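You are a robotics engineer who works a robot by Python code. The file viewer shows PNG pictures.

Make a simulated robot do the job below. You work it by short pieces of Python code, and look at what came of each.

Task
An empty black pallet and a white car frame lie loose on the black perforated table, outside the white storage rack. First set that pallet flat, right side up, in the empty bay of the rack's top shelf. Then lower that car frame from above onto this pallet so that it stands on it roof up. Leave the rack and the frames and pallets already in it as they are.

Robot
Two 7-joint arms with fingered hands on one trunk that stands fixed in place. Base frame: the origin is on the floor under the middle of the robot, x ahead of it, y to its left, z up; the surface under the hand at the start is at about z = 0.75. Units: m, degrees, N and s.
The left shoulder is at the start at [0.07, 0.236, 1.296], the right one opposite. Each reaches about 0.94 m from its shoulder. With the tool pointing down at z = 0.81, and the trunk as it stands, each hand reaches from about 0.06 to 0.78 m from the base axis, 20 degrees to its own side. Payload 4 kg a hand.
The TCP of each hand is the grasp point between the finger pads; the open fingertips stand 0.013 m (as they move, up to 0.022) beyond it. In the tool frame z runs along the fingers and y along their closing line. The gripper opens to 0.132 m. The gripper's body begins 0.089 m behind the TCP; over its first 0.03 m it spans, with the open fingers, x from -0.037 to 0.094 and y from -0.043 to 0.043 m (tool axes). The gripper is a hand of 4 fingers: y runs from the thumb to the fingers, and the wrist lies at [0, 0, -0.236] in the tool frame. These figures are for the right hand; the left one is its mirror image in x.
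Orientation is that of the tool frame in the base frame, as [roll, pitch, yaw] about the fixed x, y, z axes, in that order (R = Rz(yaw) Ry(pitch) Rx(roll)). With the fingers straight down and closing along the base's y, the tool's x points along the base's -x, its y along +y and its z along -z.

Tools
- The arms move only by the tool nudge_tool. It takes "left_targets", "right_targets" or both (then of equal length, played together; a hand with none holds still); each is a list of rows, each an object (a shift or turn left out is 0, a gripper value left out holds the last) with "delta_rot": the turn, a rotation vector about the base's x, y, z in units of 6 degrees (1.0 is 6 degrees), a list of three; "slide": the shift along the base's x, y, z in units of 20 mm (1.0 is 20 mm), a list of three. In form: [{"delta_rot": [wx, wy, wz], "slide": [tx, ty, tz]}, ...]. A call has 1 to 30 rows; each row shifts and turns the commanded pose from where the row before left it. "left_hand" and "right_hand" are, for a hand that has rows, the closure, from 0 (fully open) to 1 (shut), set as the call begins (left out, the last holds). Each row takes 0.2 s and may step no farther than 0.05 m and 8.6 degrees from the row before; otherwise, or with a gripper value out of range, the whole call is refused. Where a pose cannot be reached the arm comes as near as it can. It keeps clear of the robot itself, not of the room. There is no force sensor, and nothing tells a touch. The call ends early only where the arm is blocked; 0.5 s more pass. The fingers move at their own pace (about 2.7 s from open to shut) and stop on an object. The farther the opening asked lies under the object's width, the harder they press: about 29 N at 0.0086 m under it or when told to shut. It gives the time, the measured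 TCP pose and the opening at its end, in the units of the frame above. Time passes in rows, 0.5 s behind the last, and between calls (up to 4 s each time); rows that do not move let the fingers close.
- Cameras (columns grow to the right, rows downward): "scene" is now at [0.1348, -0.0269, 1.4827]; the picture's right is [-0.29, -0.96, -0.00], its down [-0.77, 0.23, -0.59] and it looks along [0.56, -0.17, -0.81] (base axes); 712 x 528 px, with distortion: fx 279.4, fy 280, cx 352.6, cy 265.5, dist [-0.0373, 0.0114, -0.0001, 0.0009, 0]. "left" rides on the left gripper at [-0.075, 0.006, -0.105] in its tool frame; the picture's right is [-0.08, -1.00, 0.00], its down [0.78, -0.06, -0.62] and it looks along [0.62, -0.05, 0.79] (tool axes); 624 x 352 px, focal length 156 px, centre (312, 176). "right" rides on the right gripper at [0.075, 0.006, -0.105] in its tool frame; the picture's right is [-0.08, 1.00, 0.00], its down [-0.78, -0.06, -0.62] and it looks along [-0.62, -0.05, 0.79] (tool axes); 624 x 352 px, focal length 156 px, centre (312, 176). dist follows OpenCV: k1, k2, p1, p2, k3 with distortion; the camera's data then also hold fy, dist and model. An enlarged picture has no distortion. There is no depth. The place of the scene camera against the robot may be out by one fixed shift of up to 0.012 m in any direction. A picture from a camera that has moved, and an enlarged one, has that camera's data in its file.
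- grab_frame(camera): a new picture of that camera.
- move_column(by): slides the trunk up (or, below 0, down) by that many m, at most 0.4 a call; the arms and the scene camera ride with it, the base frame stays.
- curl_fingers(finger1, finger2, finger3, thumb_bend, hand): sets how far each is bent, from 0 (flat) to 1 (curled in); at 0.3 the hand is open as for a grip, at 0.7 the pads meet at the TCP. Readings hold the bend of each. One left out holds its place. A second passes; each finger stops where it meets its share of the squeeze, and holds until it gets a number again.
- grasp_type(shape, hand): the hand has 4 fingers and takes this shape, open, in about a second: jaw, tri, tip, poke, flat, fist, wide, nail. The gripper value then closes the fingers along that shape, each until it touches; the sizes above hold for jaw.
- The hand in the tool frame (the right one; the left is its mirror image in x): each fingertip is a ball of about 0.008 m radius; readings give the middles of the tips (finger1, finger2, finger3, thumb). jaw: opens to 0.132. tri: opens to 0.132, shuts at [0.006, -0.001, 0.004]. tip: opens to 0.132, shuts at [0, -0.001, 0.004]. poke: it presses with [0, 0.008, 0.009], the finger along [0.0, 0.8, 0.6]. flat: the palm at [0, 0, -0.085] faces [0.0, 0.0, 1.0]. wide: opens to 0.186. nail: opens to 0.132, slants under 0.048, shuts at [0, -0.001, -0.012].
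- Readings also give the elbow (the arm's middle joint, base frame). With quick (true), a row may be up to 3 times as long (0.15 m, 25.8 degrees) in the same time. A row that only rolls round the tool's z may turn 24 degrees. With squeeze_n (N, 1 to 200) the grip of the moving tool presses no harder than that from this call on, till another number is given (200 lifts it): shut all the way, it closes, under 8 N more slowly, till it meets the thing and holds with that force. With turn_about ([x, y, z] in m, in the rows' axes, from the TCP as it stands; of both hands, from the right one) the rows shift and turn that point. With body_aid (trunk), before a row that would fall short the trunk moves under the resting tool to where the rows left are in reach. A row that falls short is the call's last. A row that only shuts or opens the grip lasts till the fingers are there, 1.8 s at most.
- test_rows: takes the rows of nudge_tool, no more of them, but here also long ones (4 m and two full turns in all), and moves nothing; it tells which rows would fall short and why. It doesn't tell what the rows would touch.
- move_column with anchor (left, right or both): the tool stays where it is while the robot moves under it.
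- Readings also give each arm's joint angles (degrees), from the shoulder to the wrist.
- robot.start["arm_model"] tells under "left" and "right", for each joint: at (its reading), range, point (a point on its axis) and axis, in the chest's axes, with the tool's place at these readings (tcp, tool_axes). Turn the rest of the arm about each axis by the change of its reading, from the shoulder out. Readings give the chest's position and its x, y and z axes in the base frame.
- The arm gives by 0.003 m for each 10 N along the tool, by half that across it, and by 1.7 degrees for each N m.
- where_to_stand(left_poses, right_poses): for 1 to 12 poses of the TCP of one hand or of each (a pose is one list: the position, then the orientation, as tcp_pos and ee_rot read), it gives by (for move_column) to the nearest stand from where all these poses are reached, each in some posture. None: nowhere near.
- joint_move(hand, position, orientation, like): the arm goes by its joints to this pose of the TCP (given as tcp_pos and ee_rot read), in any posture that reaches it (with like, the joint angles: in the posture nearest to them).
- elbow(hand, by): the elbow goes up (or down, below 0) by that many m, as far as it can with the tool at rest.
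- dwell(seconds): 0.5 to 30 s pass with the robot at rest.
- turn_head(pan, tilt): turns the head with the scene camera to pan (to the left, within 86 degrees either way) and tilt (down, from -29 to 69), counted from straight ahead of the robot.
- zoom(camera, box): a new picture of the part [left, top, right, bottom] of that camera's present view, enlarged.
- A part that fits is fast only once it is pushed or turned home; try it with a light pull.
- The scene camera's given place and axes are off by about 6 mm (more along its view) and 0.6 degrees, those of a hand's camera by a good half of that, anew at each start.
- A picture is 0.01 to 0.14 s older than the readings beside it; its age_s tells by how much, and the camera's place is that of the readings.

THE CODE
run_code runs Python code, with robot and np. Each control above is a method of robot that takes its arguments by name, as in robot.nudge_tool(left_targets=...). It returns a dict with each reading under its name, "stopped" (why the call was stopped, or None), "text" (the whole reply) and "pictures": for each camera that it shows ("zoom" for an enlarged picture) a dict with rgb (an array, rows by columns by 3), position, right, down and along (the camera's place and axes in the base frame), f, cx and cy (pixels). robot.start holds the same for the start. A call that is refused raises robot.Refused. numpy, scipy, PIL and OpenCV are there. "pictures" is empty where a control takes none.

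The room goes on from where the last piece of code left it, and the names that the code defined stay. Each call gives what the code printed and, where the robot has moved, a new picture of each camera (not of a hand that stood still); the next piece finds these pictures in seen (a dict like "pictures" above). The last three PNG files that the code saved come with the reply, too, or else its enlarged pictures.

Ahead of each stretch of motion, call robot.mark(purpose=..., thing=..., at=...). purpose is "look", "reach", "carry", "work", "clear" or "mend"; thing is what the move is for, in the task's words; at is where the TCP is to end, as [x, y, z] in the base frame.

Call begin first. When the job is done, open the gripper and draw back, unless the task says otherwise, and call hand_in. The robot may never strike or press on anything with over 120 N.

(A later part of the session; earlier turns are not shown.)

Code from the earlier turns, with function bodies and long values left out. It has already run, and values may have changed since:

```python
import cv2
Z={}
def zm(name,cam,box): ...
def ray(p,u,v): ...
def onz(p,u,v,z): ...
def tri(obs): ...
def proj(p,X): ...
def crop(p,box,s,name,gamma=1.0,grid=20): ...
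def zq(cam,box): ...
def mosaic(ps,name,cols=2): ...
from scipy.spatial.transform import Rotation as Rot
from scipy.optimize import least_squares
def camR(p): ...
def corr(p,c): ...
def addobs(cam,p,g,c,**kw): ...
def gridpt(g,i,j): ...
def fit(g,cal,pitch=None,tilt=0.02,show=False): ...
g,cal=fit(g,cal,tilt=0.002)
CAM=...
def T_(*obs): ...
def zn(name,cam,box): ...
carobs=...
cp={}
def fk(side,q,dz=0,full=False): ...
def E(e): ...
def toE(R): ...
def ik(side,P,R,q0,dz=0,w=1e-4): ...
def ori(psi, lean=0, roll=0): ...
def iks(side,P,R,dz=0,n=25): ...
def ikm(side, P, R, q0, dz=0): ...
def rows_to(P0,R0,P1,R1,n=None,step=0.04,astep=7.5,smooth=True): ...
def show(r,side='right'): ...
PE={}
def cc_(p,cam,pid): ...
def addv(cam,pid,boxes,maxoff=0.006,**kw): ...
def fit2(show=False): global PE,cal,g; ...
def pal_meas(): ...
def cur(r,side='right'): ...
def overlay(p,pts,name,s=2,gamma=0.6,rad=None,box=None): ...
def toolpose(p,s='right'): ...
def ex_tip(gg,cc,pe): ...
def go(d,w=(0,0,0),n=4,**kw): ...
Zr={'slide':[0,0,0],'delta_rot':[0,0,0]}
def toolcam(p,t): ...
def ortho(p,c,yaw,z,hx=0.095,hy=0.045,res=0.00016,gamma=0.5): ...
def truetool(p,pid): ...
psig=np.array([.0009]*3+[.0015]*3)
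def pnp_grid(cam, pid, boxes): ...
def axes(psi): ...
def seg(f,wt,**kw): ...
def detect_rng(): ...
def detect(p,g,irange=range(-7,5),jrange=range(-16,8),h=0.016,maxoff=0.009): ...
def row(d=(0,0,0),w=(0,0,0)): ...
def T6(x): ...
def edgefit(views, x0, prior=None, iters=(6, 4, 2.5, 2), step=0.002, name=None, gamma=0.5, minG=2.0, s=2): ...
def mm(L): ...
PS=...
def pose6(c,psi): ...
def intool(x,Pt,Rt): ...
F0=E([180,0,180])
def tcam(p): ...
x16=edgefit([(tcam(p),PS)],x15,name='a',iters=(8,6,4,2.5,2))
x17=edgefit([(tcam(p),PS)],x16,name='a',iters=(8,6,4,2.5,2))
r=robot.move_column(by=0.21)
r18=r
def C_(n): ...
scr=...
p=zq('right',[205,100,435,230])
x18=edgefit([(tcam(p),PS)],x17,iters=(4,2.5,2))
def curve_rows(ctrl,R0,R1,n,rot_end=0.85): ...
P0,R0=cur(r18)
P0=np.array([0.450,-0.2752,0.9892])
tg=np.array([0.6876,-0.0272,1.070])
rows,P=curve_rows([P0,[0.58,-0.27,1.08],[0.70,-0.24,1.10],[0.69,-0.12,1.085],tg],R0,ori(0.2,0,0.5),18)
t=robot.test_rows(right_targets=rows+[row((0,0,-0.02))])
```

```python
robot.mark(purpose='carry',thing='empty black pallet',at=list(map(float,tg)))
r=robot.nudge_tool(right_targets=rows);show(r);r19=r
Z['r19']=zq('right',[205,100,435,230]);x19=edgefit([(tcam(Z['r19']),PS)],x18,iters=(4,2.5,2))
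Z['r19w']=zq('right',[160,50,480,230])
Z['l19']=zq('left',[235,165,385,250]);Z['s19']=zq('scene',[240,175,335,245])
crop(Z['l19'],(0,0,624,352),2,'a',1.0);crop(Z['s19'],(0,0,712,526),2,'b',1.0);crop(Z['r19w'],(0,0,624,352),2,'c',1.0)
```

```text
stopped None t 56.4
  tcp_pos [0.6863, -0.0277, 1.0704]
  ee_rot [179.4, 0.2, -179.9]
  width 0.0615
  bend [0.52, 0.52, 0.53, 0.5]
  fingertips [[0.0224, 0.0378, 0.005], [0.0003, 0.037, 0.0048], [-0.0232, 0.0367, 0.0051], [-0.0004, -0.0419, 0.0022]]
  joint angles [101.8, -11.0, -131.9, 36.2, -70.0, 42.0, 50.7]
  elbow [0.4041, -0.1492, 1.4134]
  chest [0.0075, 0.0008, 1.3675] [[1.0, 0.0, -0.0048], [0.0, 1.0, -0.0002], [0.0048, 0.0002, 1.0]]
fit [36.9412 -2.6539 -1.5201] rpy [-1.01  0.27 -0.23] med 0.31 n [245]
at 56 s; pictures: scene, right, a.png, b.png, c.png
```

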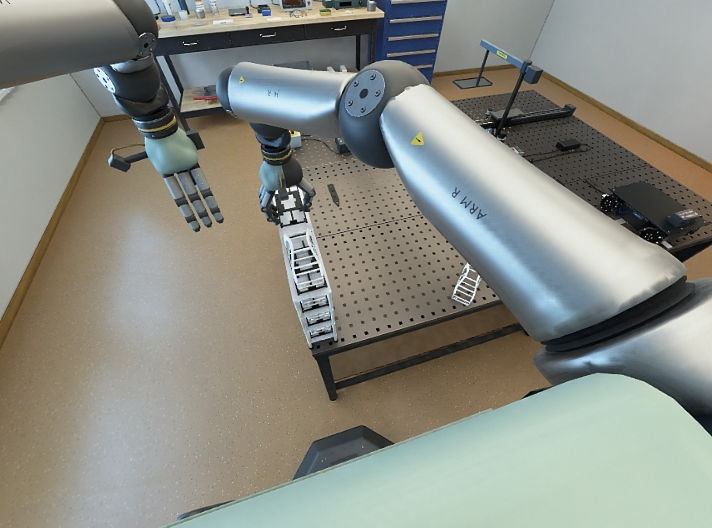

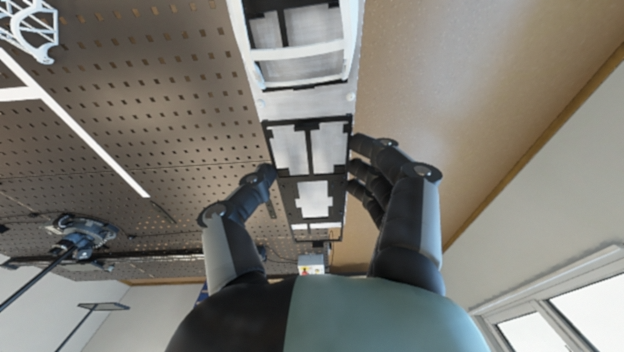

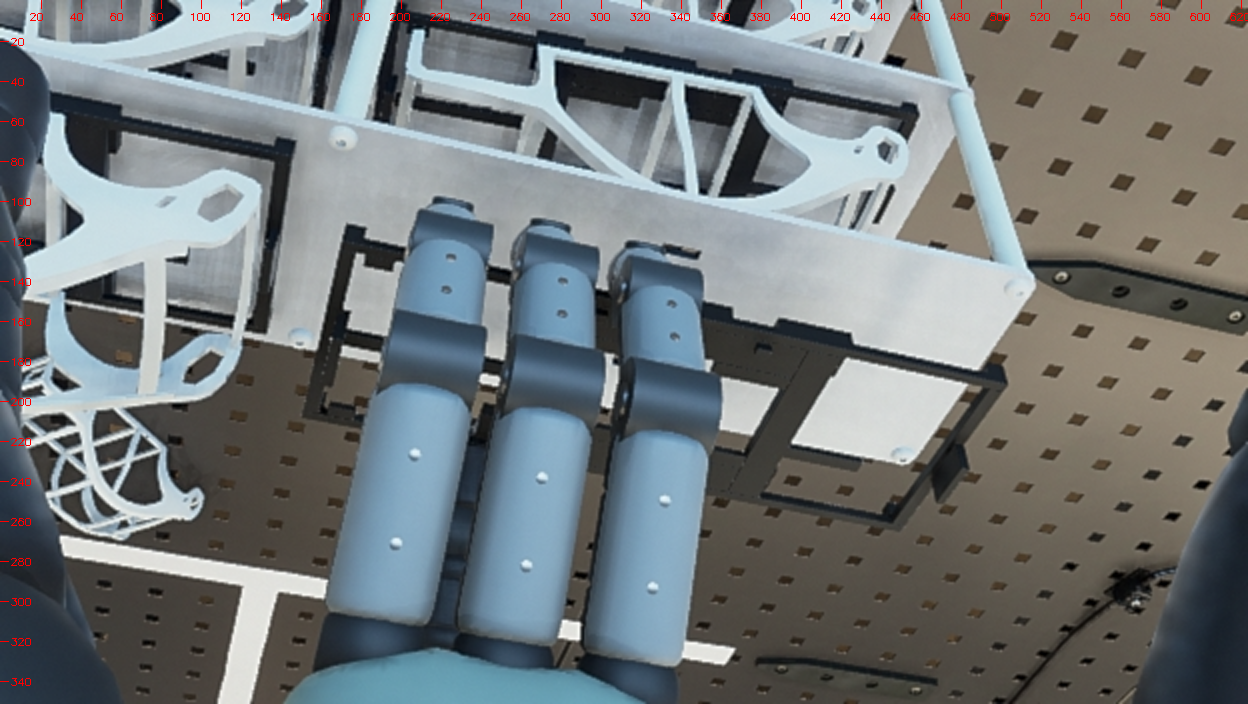

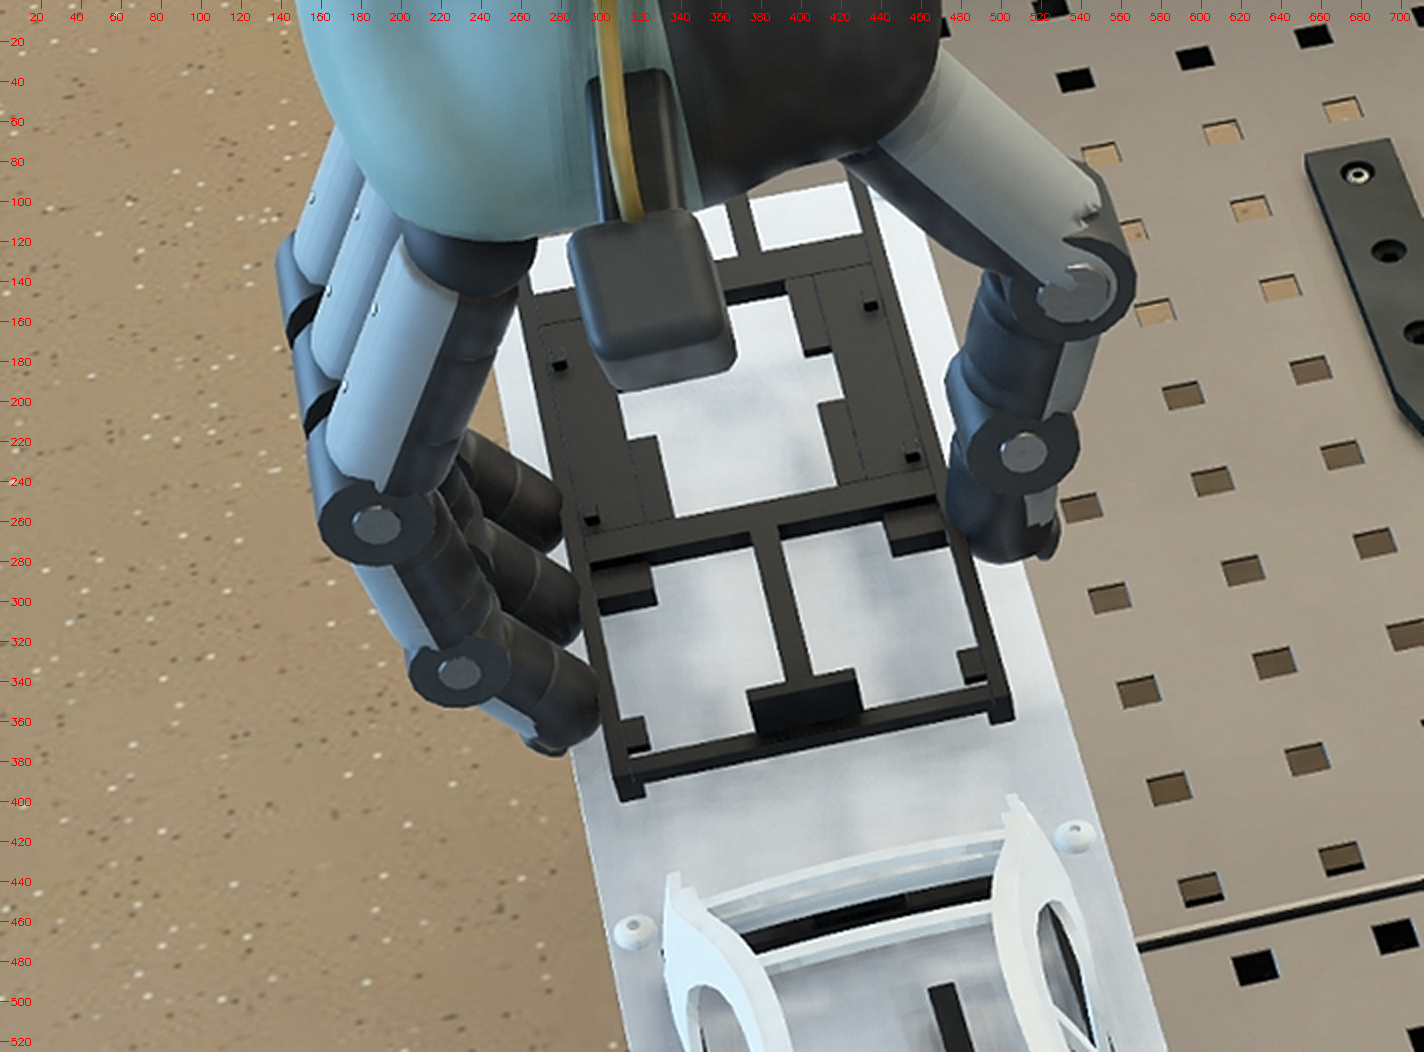

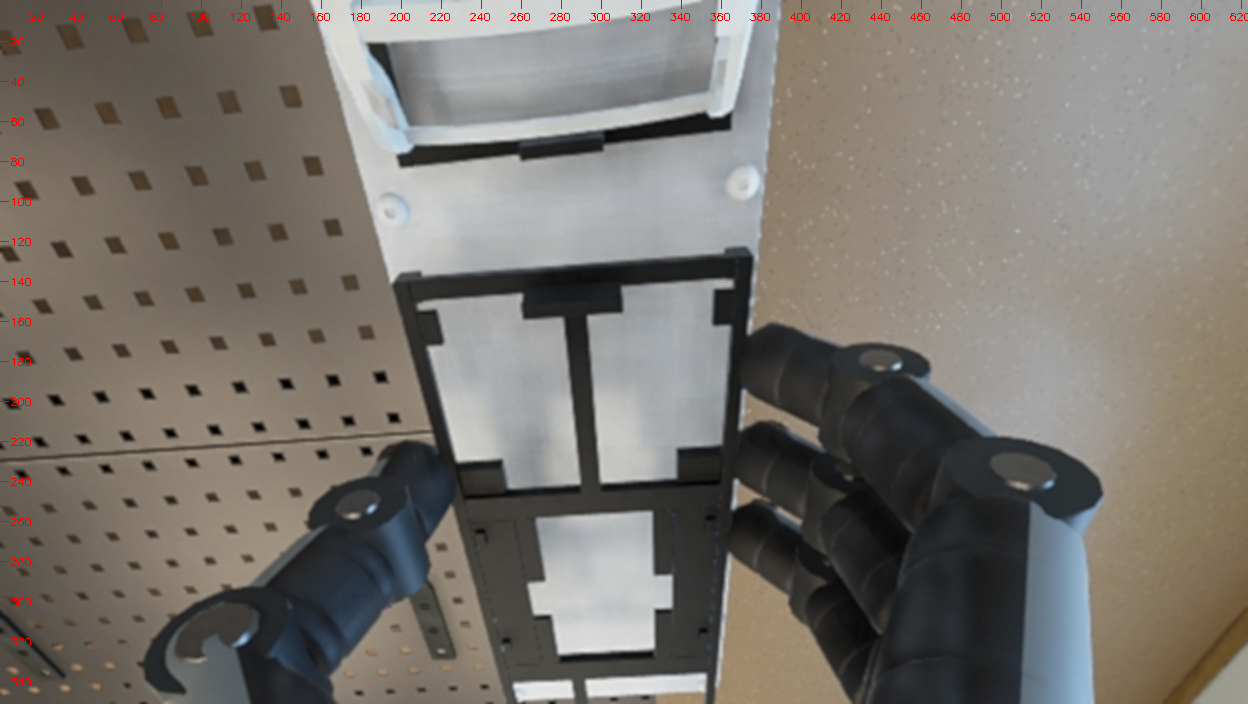

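```python
def register(cam,pid,obs,s=0.5):
    def f(x):
        return np.concatenate([((proj(corr(p,cal[cam]+x),X)[0]-uv)/s) for p,X,uv in obs]+[x/psig])
    so=least_squares(f,np.zeros(6),x_scale=1e-3);PE[pid]=so.x
    print(pid,np.round(so.fun[:-6]*s,1),np.round(so.x[:3]*1e3,1),np.round(np.degrees(so.x[3:]),2))
h=lambda u,v:np.array([u/2-.25,v/2-.25])
register('scene','scene19',[(Z['s19'],scr['ML'],h(633,926)),(Z['s19'],scr['MR'],h(1075,829))])
register('left','left19',[(Z['l19'],scr['ML'],h(343,141)),(Z['l19'],scr['MR'],h(299,342)),(Z['l19'],scr['FL'],h(1016,291)),(Z['l19'],scr['FR'],h(902,457))])
register('right','right19',[(Z['r19w'],scr['ML'],h(743,185)),(Z['r19w'],scr['MR'],h(391,212))])
Pt,Rt=truetool(Z['r19w'],'right19');print('tool',Pt,toE(Rt))
Ru=Rt@F0.T;R,t=T6(x19);xw=np.r_[Pt+Ru@t,Rot.from_matrix(Ru@R).as_rotvec()];print('pallet by hand cam',xw[:3],toE(Ru@R))
PSs=mm([[(-82,32.6,0),(30,32.6,0)],[(-82,-32.6,0),(60,-32.6,0)],[(-78.5,11,0),(-78.5,24,0)],[(-78.5,-11,0),(-78.5,-24,0)],[(-24.3,-13,0),(-24.3,13,0)],[(41,-28,0),(41,-13,0)],[(-72,2.3,0),(-33,2.3,0)],[(-72,-2.3,0),(-33,-2.3,0)],[(-23,13.8,0),(-3,13.8,0)],[(-23,-13.8,0),(-3,-13.8,0)]])
PSl=mm([[(5,-32.6,0),(82,-32.6,0)],[(44,29.6,0),(76,29.6,0)],[(82.7,12,0),(82.7,32,0)],[(82.7,-12,0),(82.7,-32,0)],[(-82.7,-30,0),(-82.7,30,0)],[(-82,-32.6,0),(-68,-32.6,0)],[(41,-5,0),(41,19,0)]])
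x=edgefit([(cc_(Z['s19'],'scene','scene19'),PSs),(cc_(Z['l19'],'left','left19'),PSl)],xw,name='a',gamma=0.7)
```

```text
scene19 [ 0.3 -0.4 -0.4  0.4] [-0.2  0.2  0.4] [-0.03 -0.02  0.03]
left19 [-0.5  0.   0.2 -0.6  0.6  0.1 -0.3  0.5] [-0.2 -0.  -1.5] [-0.02  0.02  0.08]
right19 [-0.1 -0.5  0.1  0.3] [ 0.3 -1.5 -0.5] [ 0.04  0.02 -0.03]
tool [ 0.6854 -0.026   1.0704] [ 179.445     0.1279 -179.9686]
pallet by hand cam [ 0.7223 -0.0286  1.0689] [-0.4507  0.145  -0.1985]
fit [ 723.2715  -28.7427 1067.9175] rpy [ 1.12  0.09 -0.3 ] med 0.43 n [215, 108]
at 56 s; pictures: a.png
```

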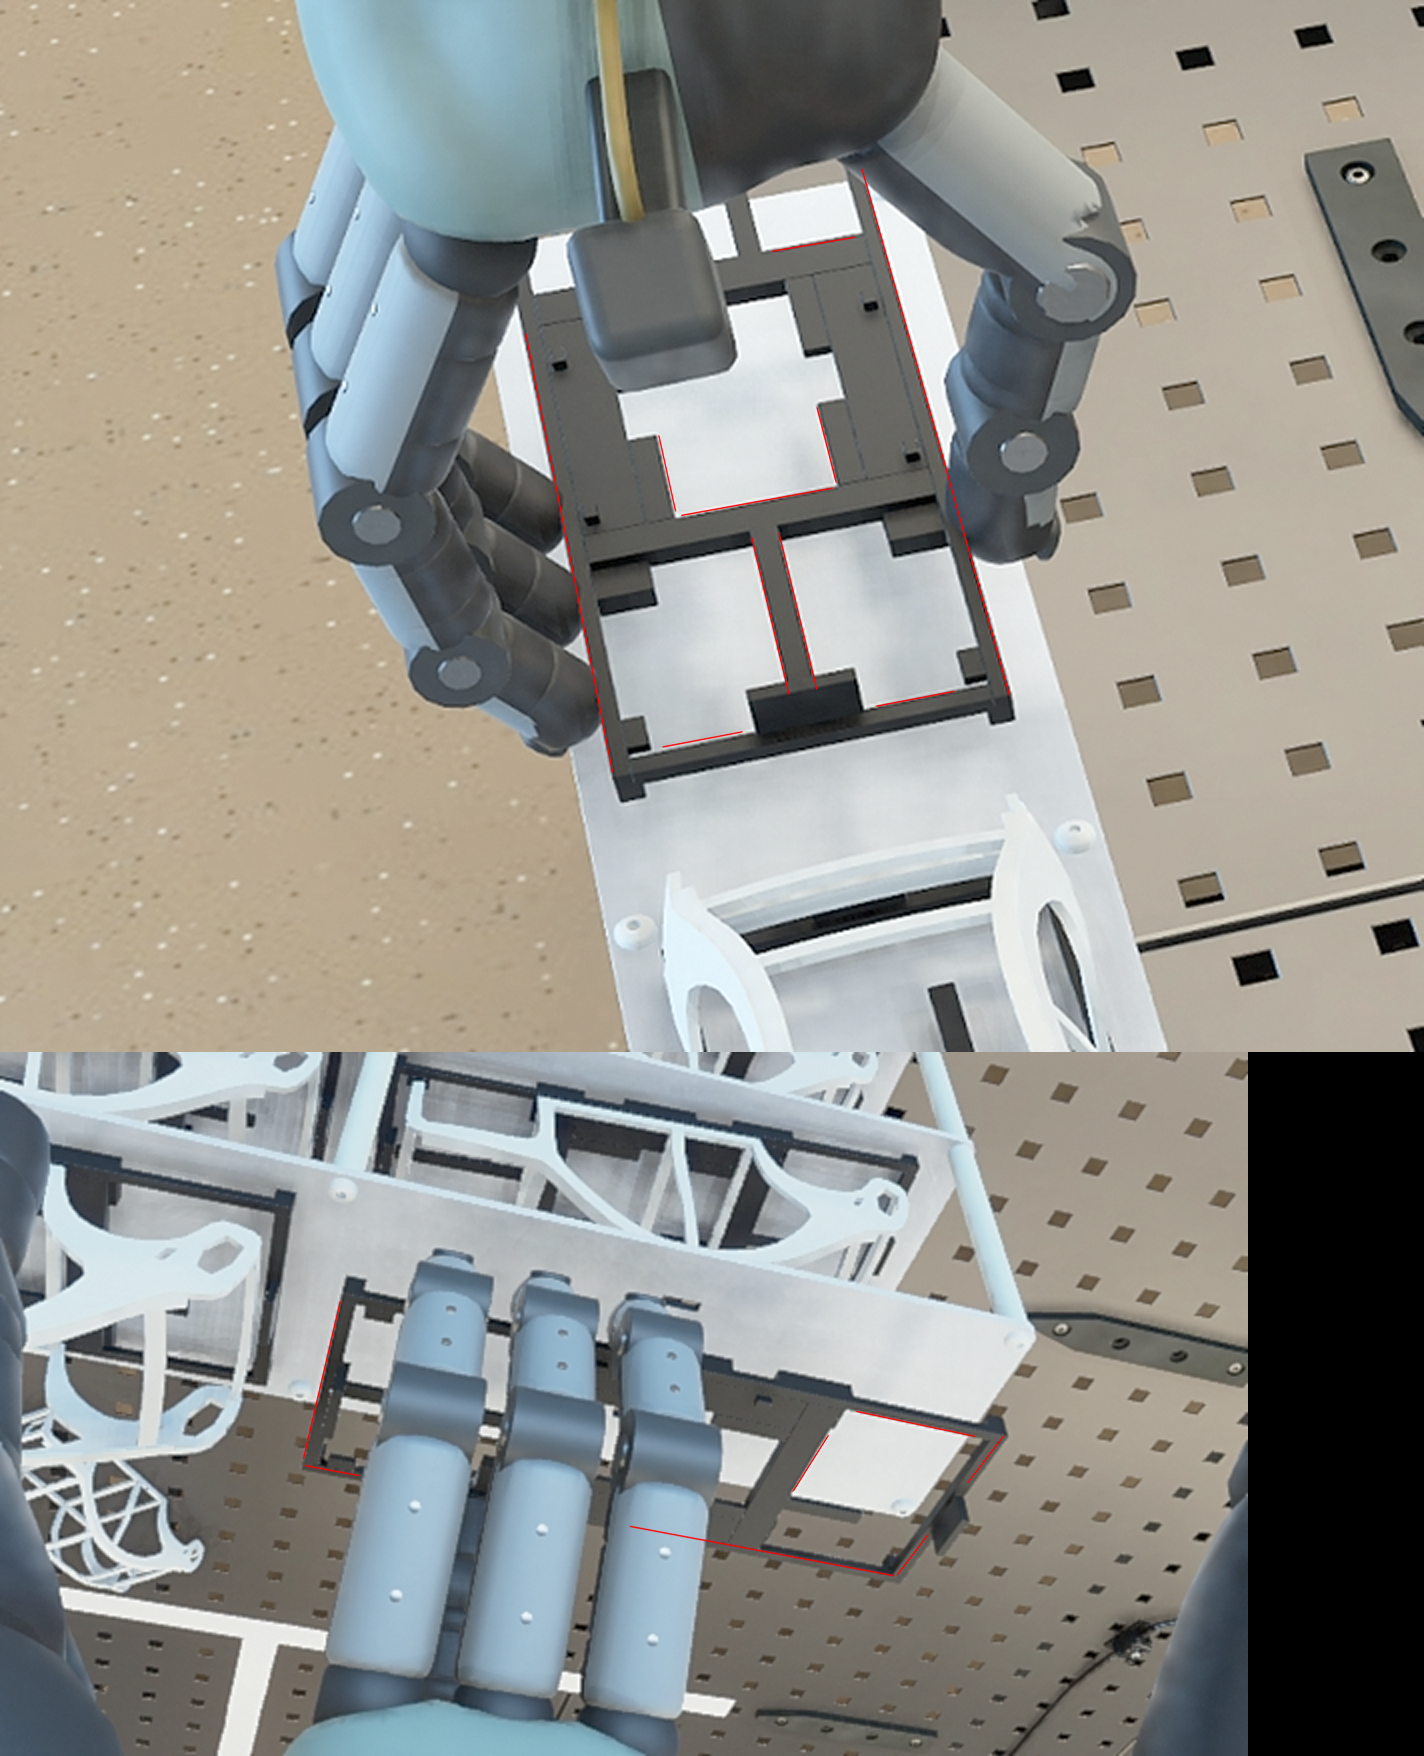

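```python
robot.mark(purpose='carry',thing='empty black pallet',at=[0.6878,-0.0285,1.0502])
r=go([0.0015,-0.001,-0.0202],(0,0,0.25),n=4)
Z['r20']=zq('right',[205,100,435,230]);x20=edgefit([(tcam(Z['r20']),PS)],x19,iters=(4,2.5,2))
Z['l20']=zq('left',[235,165,385,250]);Z['s20']=zq('scene',[240,175,335,245])
crop(Z['l20'],(0,0,624,352),2,'a',1.0);crop(Z['s20'],(100,100,612,526),2,'b',1.0);crop(Z['r20'],(0,0,624,352),2,'c',1.0)
```

```text
stopped None t 57.5
  tcp_pos [0.6877, -0.0258, 1.0509]
  ee_rot [179.4, 0.2, -179.9]
  width 0.0615
  bend [0.52, 0.52, 0.53, 0.5]
  fingertips [[0.0224, 0.0378, 0.005], [0.0003, 0.037, 0.0048], [-0.0232, 0.0367, 0.0051], [-0.0004, -0.0419, 0.0022]]
  joint angles [99.5, -11.6, -133.0, 34.4, -68.5, 41.9, 50.8]
  elbow [0.4035, -0.145, 1.4047]
  chest [0.007, 0.0012, 1.3676] [[1.0, 0.0, -0.0044], [0.0, 1.0, -0.0005], [0.0044, 0.0005, 1.0]]
fit [36.9649 -2.6086 -1.5418] rpy [-1.03  0.3  -0.17] med 0.24 n [245]
at 58 s; pictures: scene, right, a.png, b.png, c.png
```

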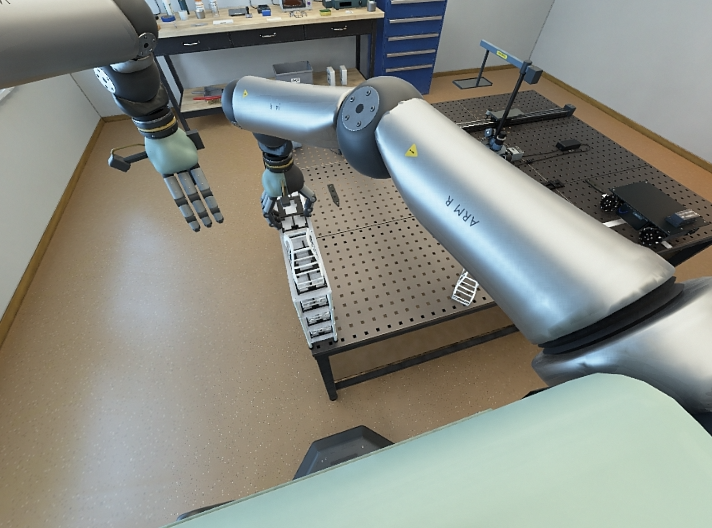

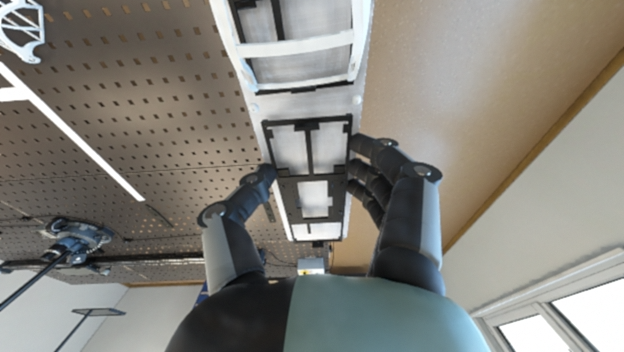

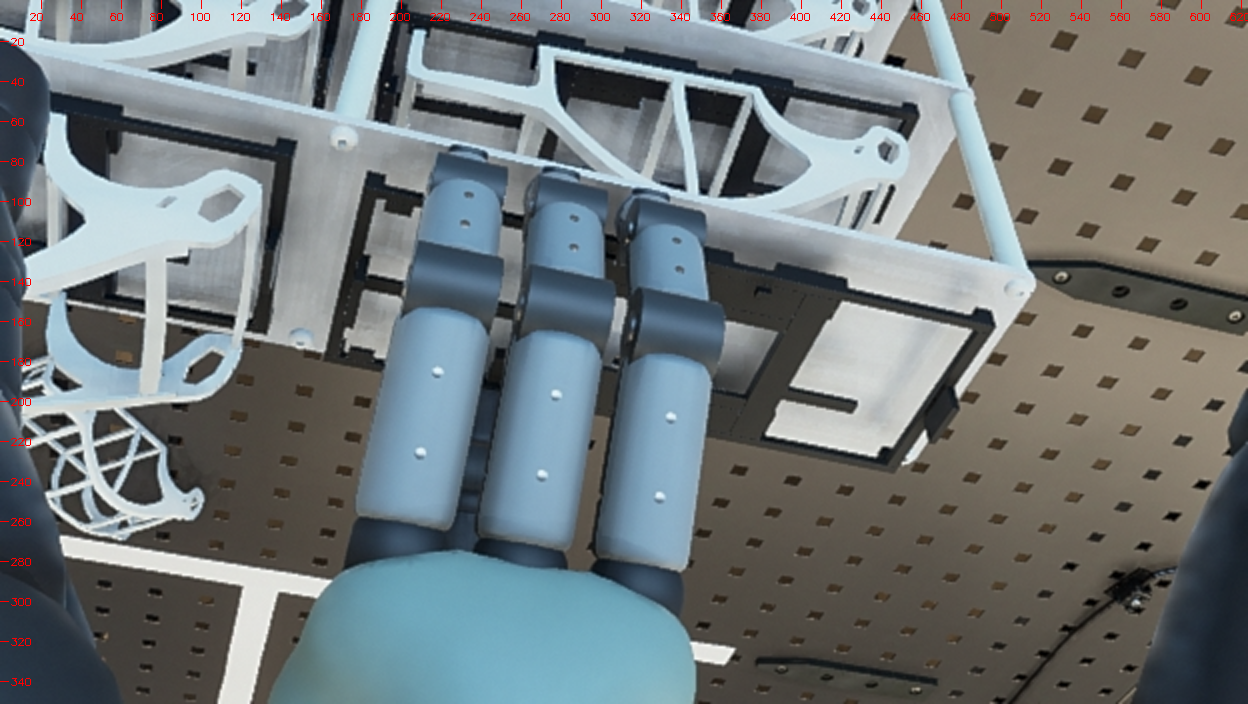

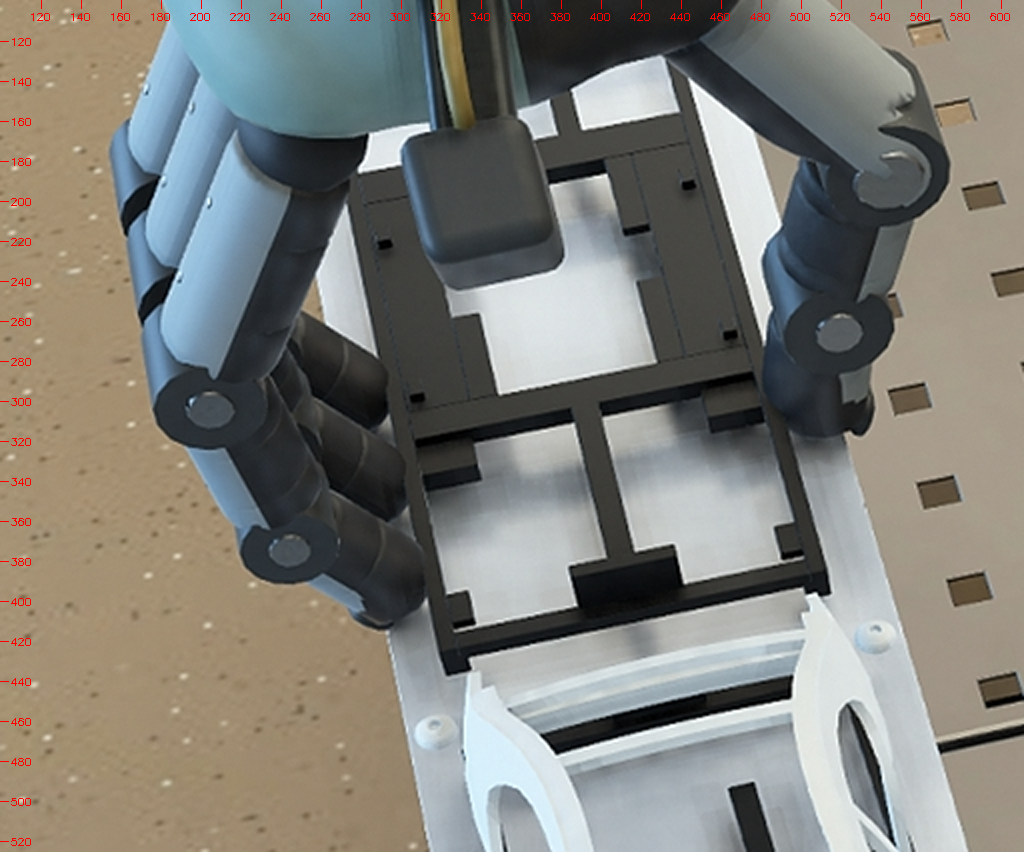

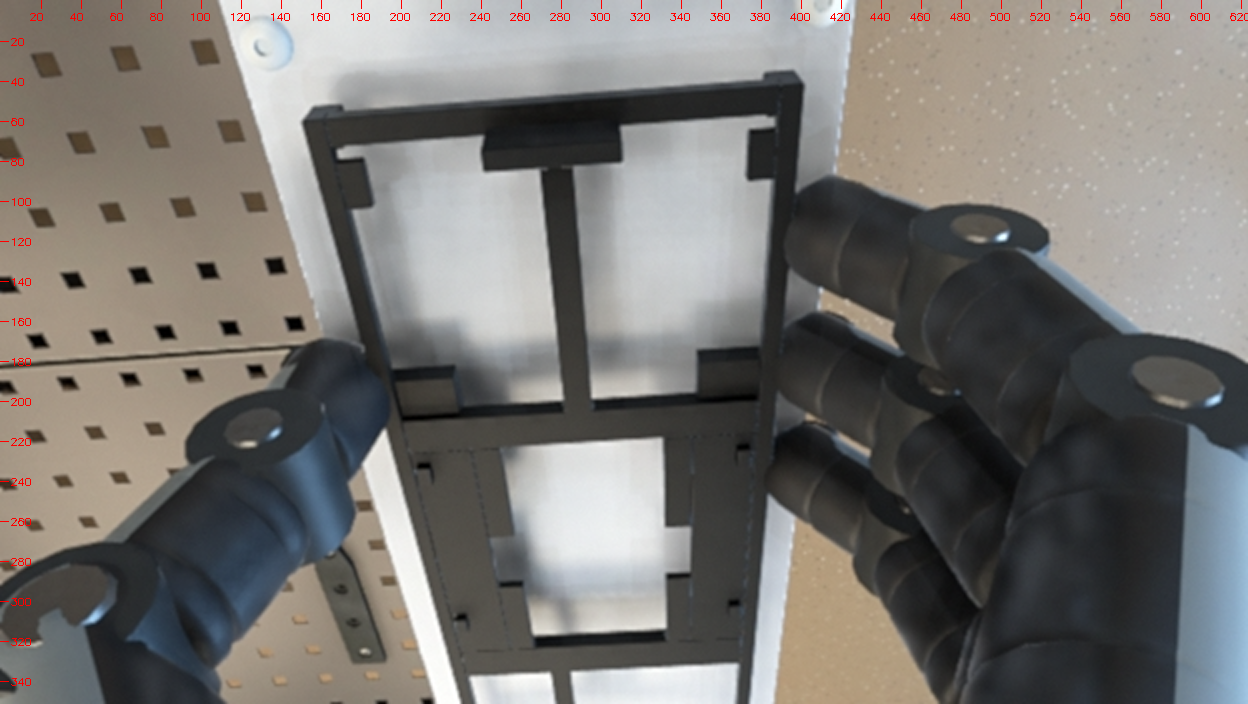

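```python
register('scene','scene20',[(Z['s20'],scr['ML'],h(433+200,727+200)),(Z['s20'],scr['MR'],h(875+200,631+200))])
register('left','left20',[(Z['l20'],scr['ML'],h(344,141)),(Z['l20'],scr['MR'],h(300,342)),(Z['l20'],scr['FL'],h(1016,291))])
register('right','right20',[(Z['r20'],scr['ML'],h(823,-1)),(Z['r20'],scr['MR'],h(262,47))])
Pt,Rt=truetool(Z['r20'],'right20');print('tool',Pt,toE(Rt))
Ru=Rt@F0.T;R,t=T6(x20);xw=np.r_[Pt+Ru@t,Rot.from_matrix(Ru@R).as_rotvec()];print('pallet by hand cam',xw[:3],toE(Ru@R))
x=edgefit([(cc_(Z['s20'],'scene','scene20'),PSs),(cc_(Z['l20'],'left','left20'),PSl),(cc_(Z['r20'],'right','right20'),PS)],xw,gamma=0.7)
H=cc_(Z['r20'],'right','right20')
for uv in [(219,2),(313,300),(425,690),(852,5),(822,290),(776,690)]: print(onz(H,*h(*uv),1.0372))
```

```text
scene20 [ 0.4 -0.2 -0.4  0.2] [-0.1  0.   0.4] [-0.01 -0.    0.01]
left20 [-0.5  0.2  0.  -0.6  0.5  0.3] [-0.2  0.2 -1.4] [-0.    0.03  0.04]
right20 [ 0.1  0.4 -0.  -0.5] [ 0.9 -0.7 -0.4] [ 0.02 -0.01  0.08]
tool [ 0.6872 -0.0265  1.0507] [179.3282   0.2695 179.9618]
pallet by hand cam [ 0.7242 -0.0291  1.0493] [-0.3583  0.0305 -0.2089]
fit [ 724.378   -29.0876 1049.276 ] rpy [-0.52 -0.09 -0.2 ] med 0.4 n [216, 112, 246]
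[ 0.6296 -0.072   1.0372]
[ 0.6755 -0.0719  1.0372]
[ 0.787  -0.0742  1.0372]
[0.6365 0.0123 1.0372]
[0.6804 0.0127 1.0372]
[0.7949 0.0128 1.0372]
at 58 s; pictures: none, as the robot has not moved
```

```python
robot.mark(purpose='clear',thing='empty black pallet',at=[0.6875,-0.0265,1.051])
r=robot.nudge_tool(right_targets=[Zr]*2,right_hand=1.0,squeeze_n=1);show(r)
p=zq('right',[205,100,435,230]);x21=edgefit([(tcam(p),PS)],x20,iters=(8,6,4,2.5,2))
r=robot.nudge_tool(right_targets=[Zr]*3,right_hand=0.36);show(r)
Z['r21']=zq('right',[205,90,435,220]);x21=edgefit([(tcam(Z['r21']),PS)],x20+[0,0,-0.0055,0,0,0],iters=(10,8,6,4,2.5,2),name='c')
Z['l21']=zq('left',[235,165,385,250]);Z['s21']=zq('scene',[240,175,335,245])
crop(Z['l21'],(0,0,624,352),2,'a',1.0);crop(Z['s21'],(100,100,612,526),2,'b',1.0)
```

```text
stopped None t 58.4
  tcp_pos [0.6878, -0.026, 1.0508]
  ee_rot [179.3, 0.3, -179.9]
  width 0.0626
  bend [0.52, 0.52, 0.52, 0.5]
  fingertips [[0.0234, 0.0381, 0.0048], [-0.0009, 0.0379, 0.0054], [-0.0232, 0.0367, 0.0051], [0.0005, -0.043, 0.0028]]
  joint angles [99.5, -11.3, -132.6, 34.8, -68.5, 41.4, 50.9]
  elbow [0.4045, -0.1424, 1.4015]
  chest [0.0072, 0.0013, 1.3675] [[1.0, 0.0001, -0.0046], [-0.0001, 1.0, -0.0006], [0.0046, 0.0006, 1.0]]
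fit [36.993  -2.766  -2.2098] rpy [-0.99  1.17 -0.22] med 0.23 n [247]
stopped None t 60.1
  tcp_pos [0.6887, -0.0277, 1.0498]
  ee_rot [179.5, 0.2, -179.9]
  width 0.0848
  bend [0.44, 0.44, 0.44, 0.45]
  fingertips [[0.023, 0.0503, 0.0049], [-0.0005, 0.0498, 0.005], [-0.0231, 0.0512, 0.0053], [0.0004, -0.0522, 0.0036]]
  joint angles [99.5, -11.4, -132.7, 34.8, -68.5, 41.3, 50.9]
  elbow [0.4025, -0.1434, 1.4002]
  chest [0.0075, 0.0013, 1.3675] [[1.0, 0.0, -0.0048], [0.0, 1.0, -0.0006], [0.0048, 0.0006, 1.0]]
fit [37.0511 -3.4011 -5.9018] rpy [-1.11  0.46 -0.28] med 0.16 n [218]
at 60 s; pictures: scene, right, c.png, a.png, b.png
```

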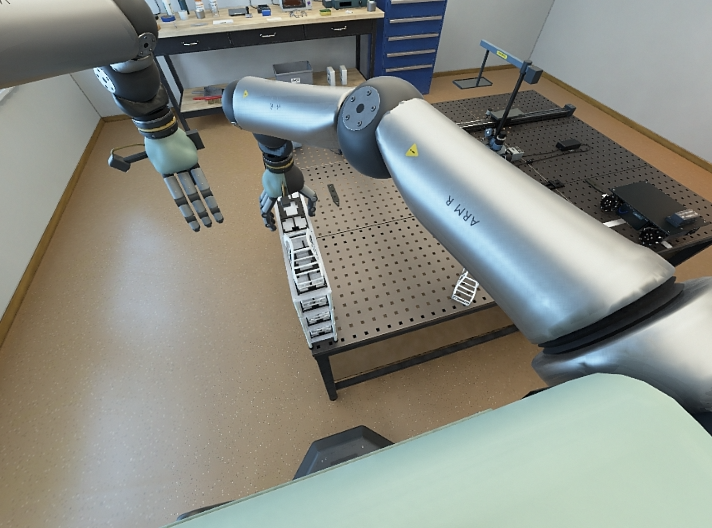

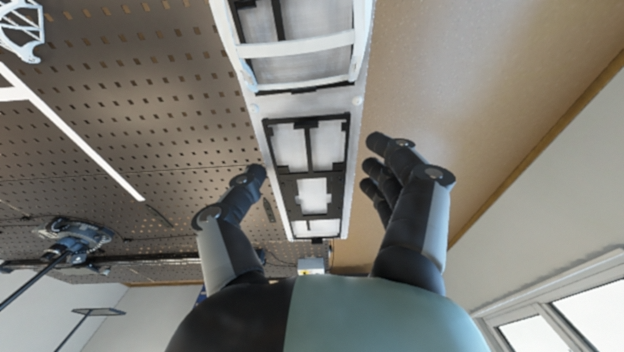

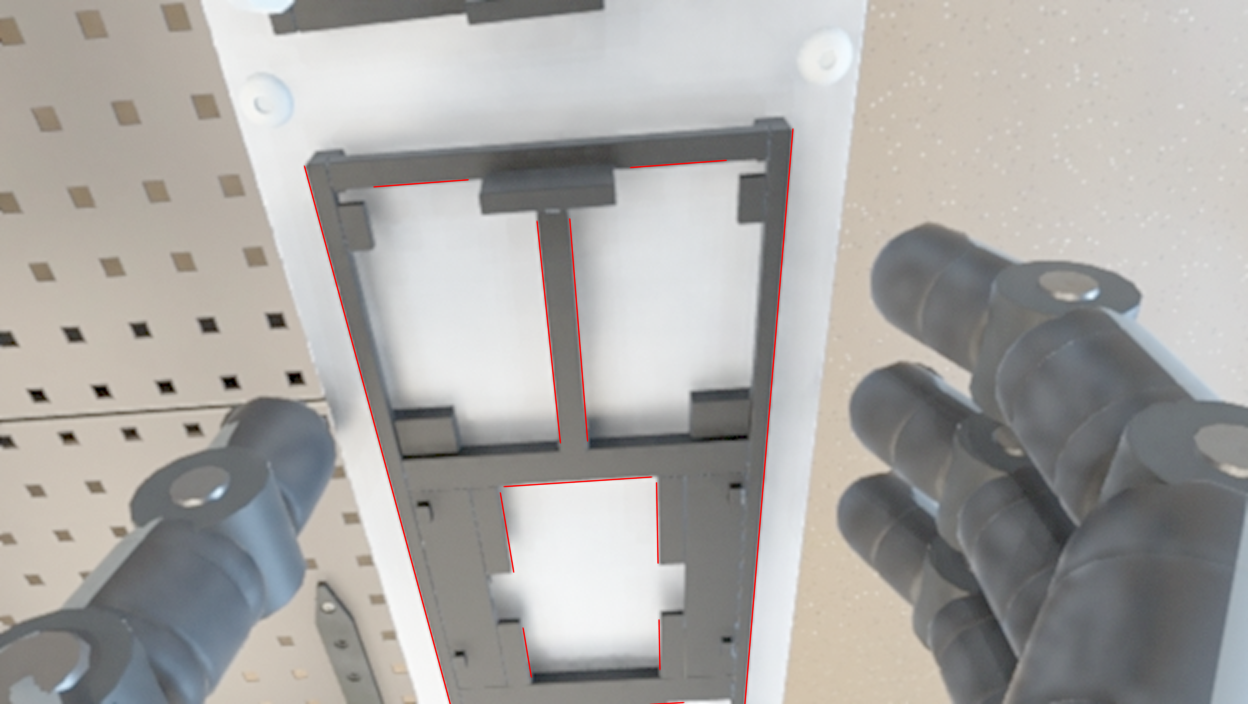

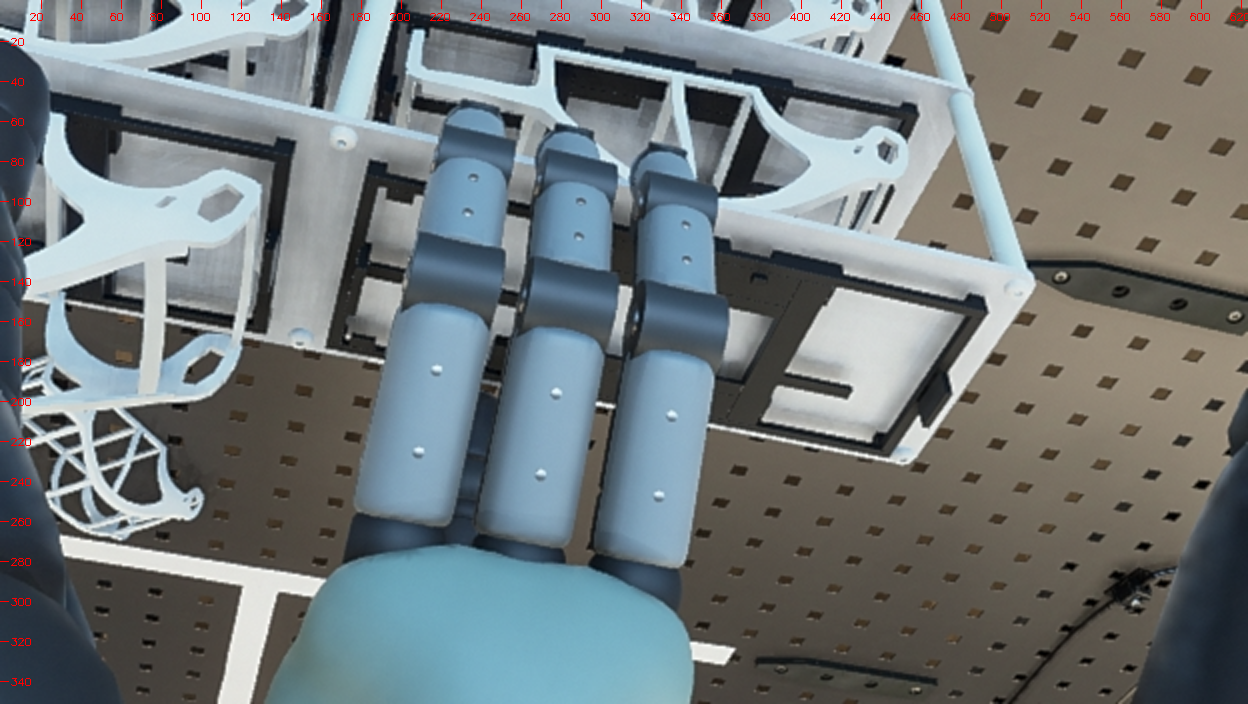

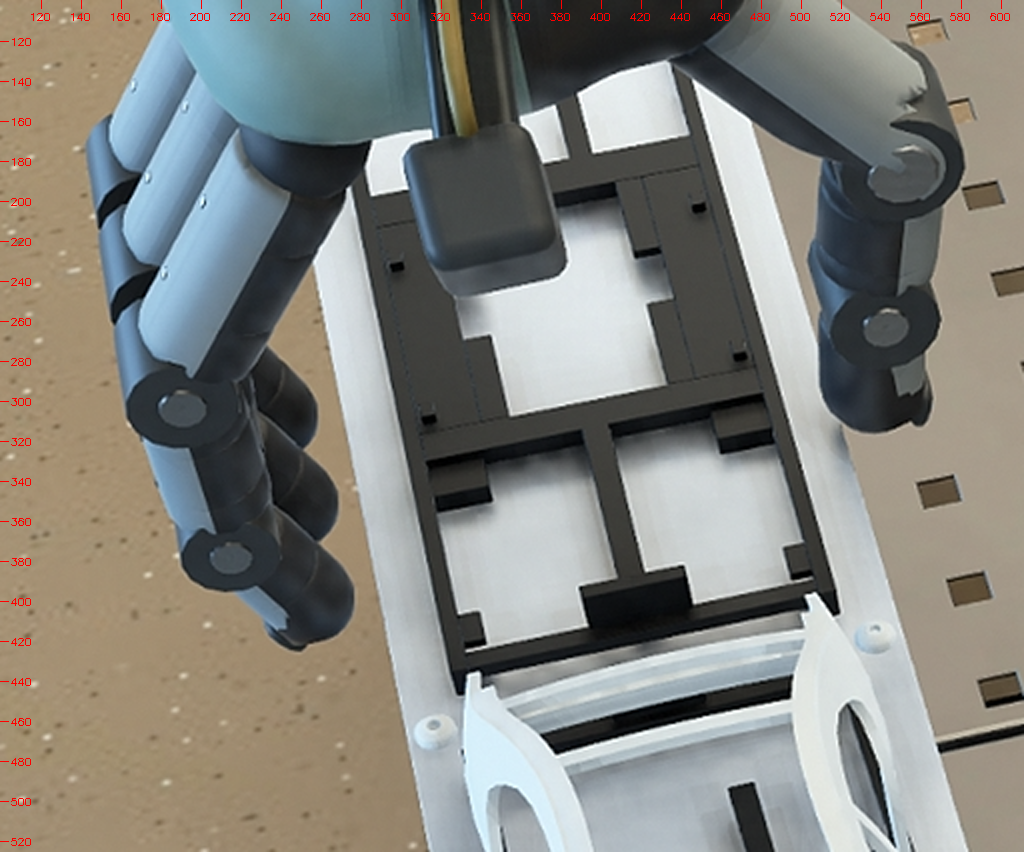

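```python
for k,o in carobs.items(): cp[k],e=T_(*o)
mids=np.array([(cp[k+'L']+cp[k+'R'])/2 for k in ['fb','ft','no','cw','r1','r2','tp','sr','bb']])
u,s,vt=np.linalg.svd(mids[:,:2]-mids[:,:2].mean(0));ax=vt[0]*np.sign(vt[0][0]);cyaw=np.degrees(np.arctan2(ax[1],ax[0]))
org=np.r_[mids[0,:2],g[2]];Rc=np.array([[ax[0],ax[1],0],[-ax[1],ax[0],0],[0,0,1]]);print(org,cyaw)
for k in cp: print(k,np.round(Rc@(cp[k]-org)*1e3,1))
def curve3(n1,c1,n2,c2):
    c2=np.array(c2,float);t=np.linspace(0,len(c2)-1,300);c2=np.stack([np.interp(t,np.arange(len(c2)),c2[:,i]) for i in (0,1)],1)
    p1=C_(n1);p2=C_(n2)
    for a in c1:
        rs=[tri([(p1,*a),(p2,*b)]) for b in c2];es=[]
        o,d=ray(p1,*a)
        for X,e in rs: es.append(np.linalg.norm(np.cross(X-o,d)))
        i=int(np.argmin(es));print(np.round(Rc@(rs[i][0]-org)*1e3,1),round(es[i]*1e3,2))
print('lower');curve3('l_car',[(270,172.5),(290,167),(310,161.5),(330,154),(347,144.5),(362,134),(376,120),(384,108)],'car',[(266,274),(280,257),(295,238),(310,218),(322,202),(331,188),(339,170),(341,155),(335,146)])
print('top');curve3('l_car',[(250,180),(290,172),(320,163),(345,152),(370,136),(395,113)],'car',[(255,297),(262,285),(275,268),(300,237),(320,212),(335,190),(347,165),(350,140)])
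def side(p,org,Rc,yf,res=0.00014,gamma=1.0):
    xs=np.arange(-0.01,0.16,res);zs=np.arange(0.055,-0.008,-res);gx,gz=np.meshgrid(xs,zs)
    X=np.stack([gx,yf(gx,gz),gz],-1).reshape(-1,3)@Rc+org
    uv=proj(p,X).astype(np.float32);im=cv2.remap(p['rgb'],uv[:,0].reshape(gx.shape),uv[:,1].reshape(gx.shape),cv2.INTER_CUBIC)
    im=np.ascontiguousarray((255*(im/255.)**gamma).astype(np.uint8))
    for x in range(0,160,10):
        u=int((x*1e-3+.01)/res);cv2.line(im,(u,0),(u,8),(255,0,0),1);cv2.putText(im,str(x),(u-8,20),0,.35,(255,0,0),1)
    for z in range(0,55,10):
        v=int((.055-z*1e-3)/res);cv2.line(im,(0,v),(8,v),(255,0,0),1);cv2.putText(im,str(z),(10,v+4),0,.35,(255,0,0),1)
    return im
yf=lambda x,z:np.interp(z,[0,0.012,0.022,0.030,0.038,0.046],[0.0315,0.0325,0.031,0.028,0.0245,0.0215])
a=np.radians(1.6);Rr=np.array([[np.cos(a),np.sin(a),0],[-np.sin(a),np.cos(a),0],[0,0,1]])
refo=np.array([0.4683,-0.0335,1.0433])
mosaic([side(C_('l_car'),org,Rc,yf),side(C_('car'),org,Rc,yf),side(C_('r_top'),refo,Rr,lambda x,z:-yf(x,z))],'a',1)
```

```text
[ 0.4592 -0.489   0.7501] -48.287803057118545
fbL [-0.1 27.8 -0.1]
fbR [  0.1 -27.8  -0.1]
ftL [ 2.4 26.6 19.1]
ftR [  2.8 -26.5  17.2]
noL [ 6.2 24.8 22.9]
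noR [  5.9 -25.1  22.6]
cwL [41. 26. 26.]
cwR [ 40.7 -25.4  26.1]
r1L [70.2 17.7 44.4]
r1R [ 70.8 -17.7  42.7]
r2L [107.9  17.4  44.9]
r2R [110.  -18.   41.1]
tpL [149.6  27.8  25.4]
tpR [150.  -27.8  24.4]
sfL [36.5 31.9  1.7]
srL [104.8  31.4  -0.2]
srR [104.4 -30.7   1.1]
bbL [79.8 30.8  1.9]
bbR [ 79.6 -30.8   0.9]
btL [86.8 21.9 42.2]
lower
[49.9 28.8 30.3] 0.03
[58.9 26.7 35.2] 0.03
[67.5 24.9 40.3] 0.03
[77.3 23.2 43.1] 0.04
[87.2 22.5 43.1] 0.0
[96.8 22.4 41.8] 0.02
[107.6  23.5  37.7] 0.01
[115.5  25.5  33.2] 0.0
top
[40.2 29.7 25.7] 0.0
[56.3 25.4 39. ] 0.04
[70.1 22.4 45.1] 0.03
[82.8 20.9 47.6] 0.02
[97.7 20.8 46.8] 0.03
[114.7  23.3  42.7] 0.1
at 60 s; pictures: a.png
```

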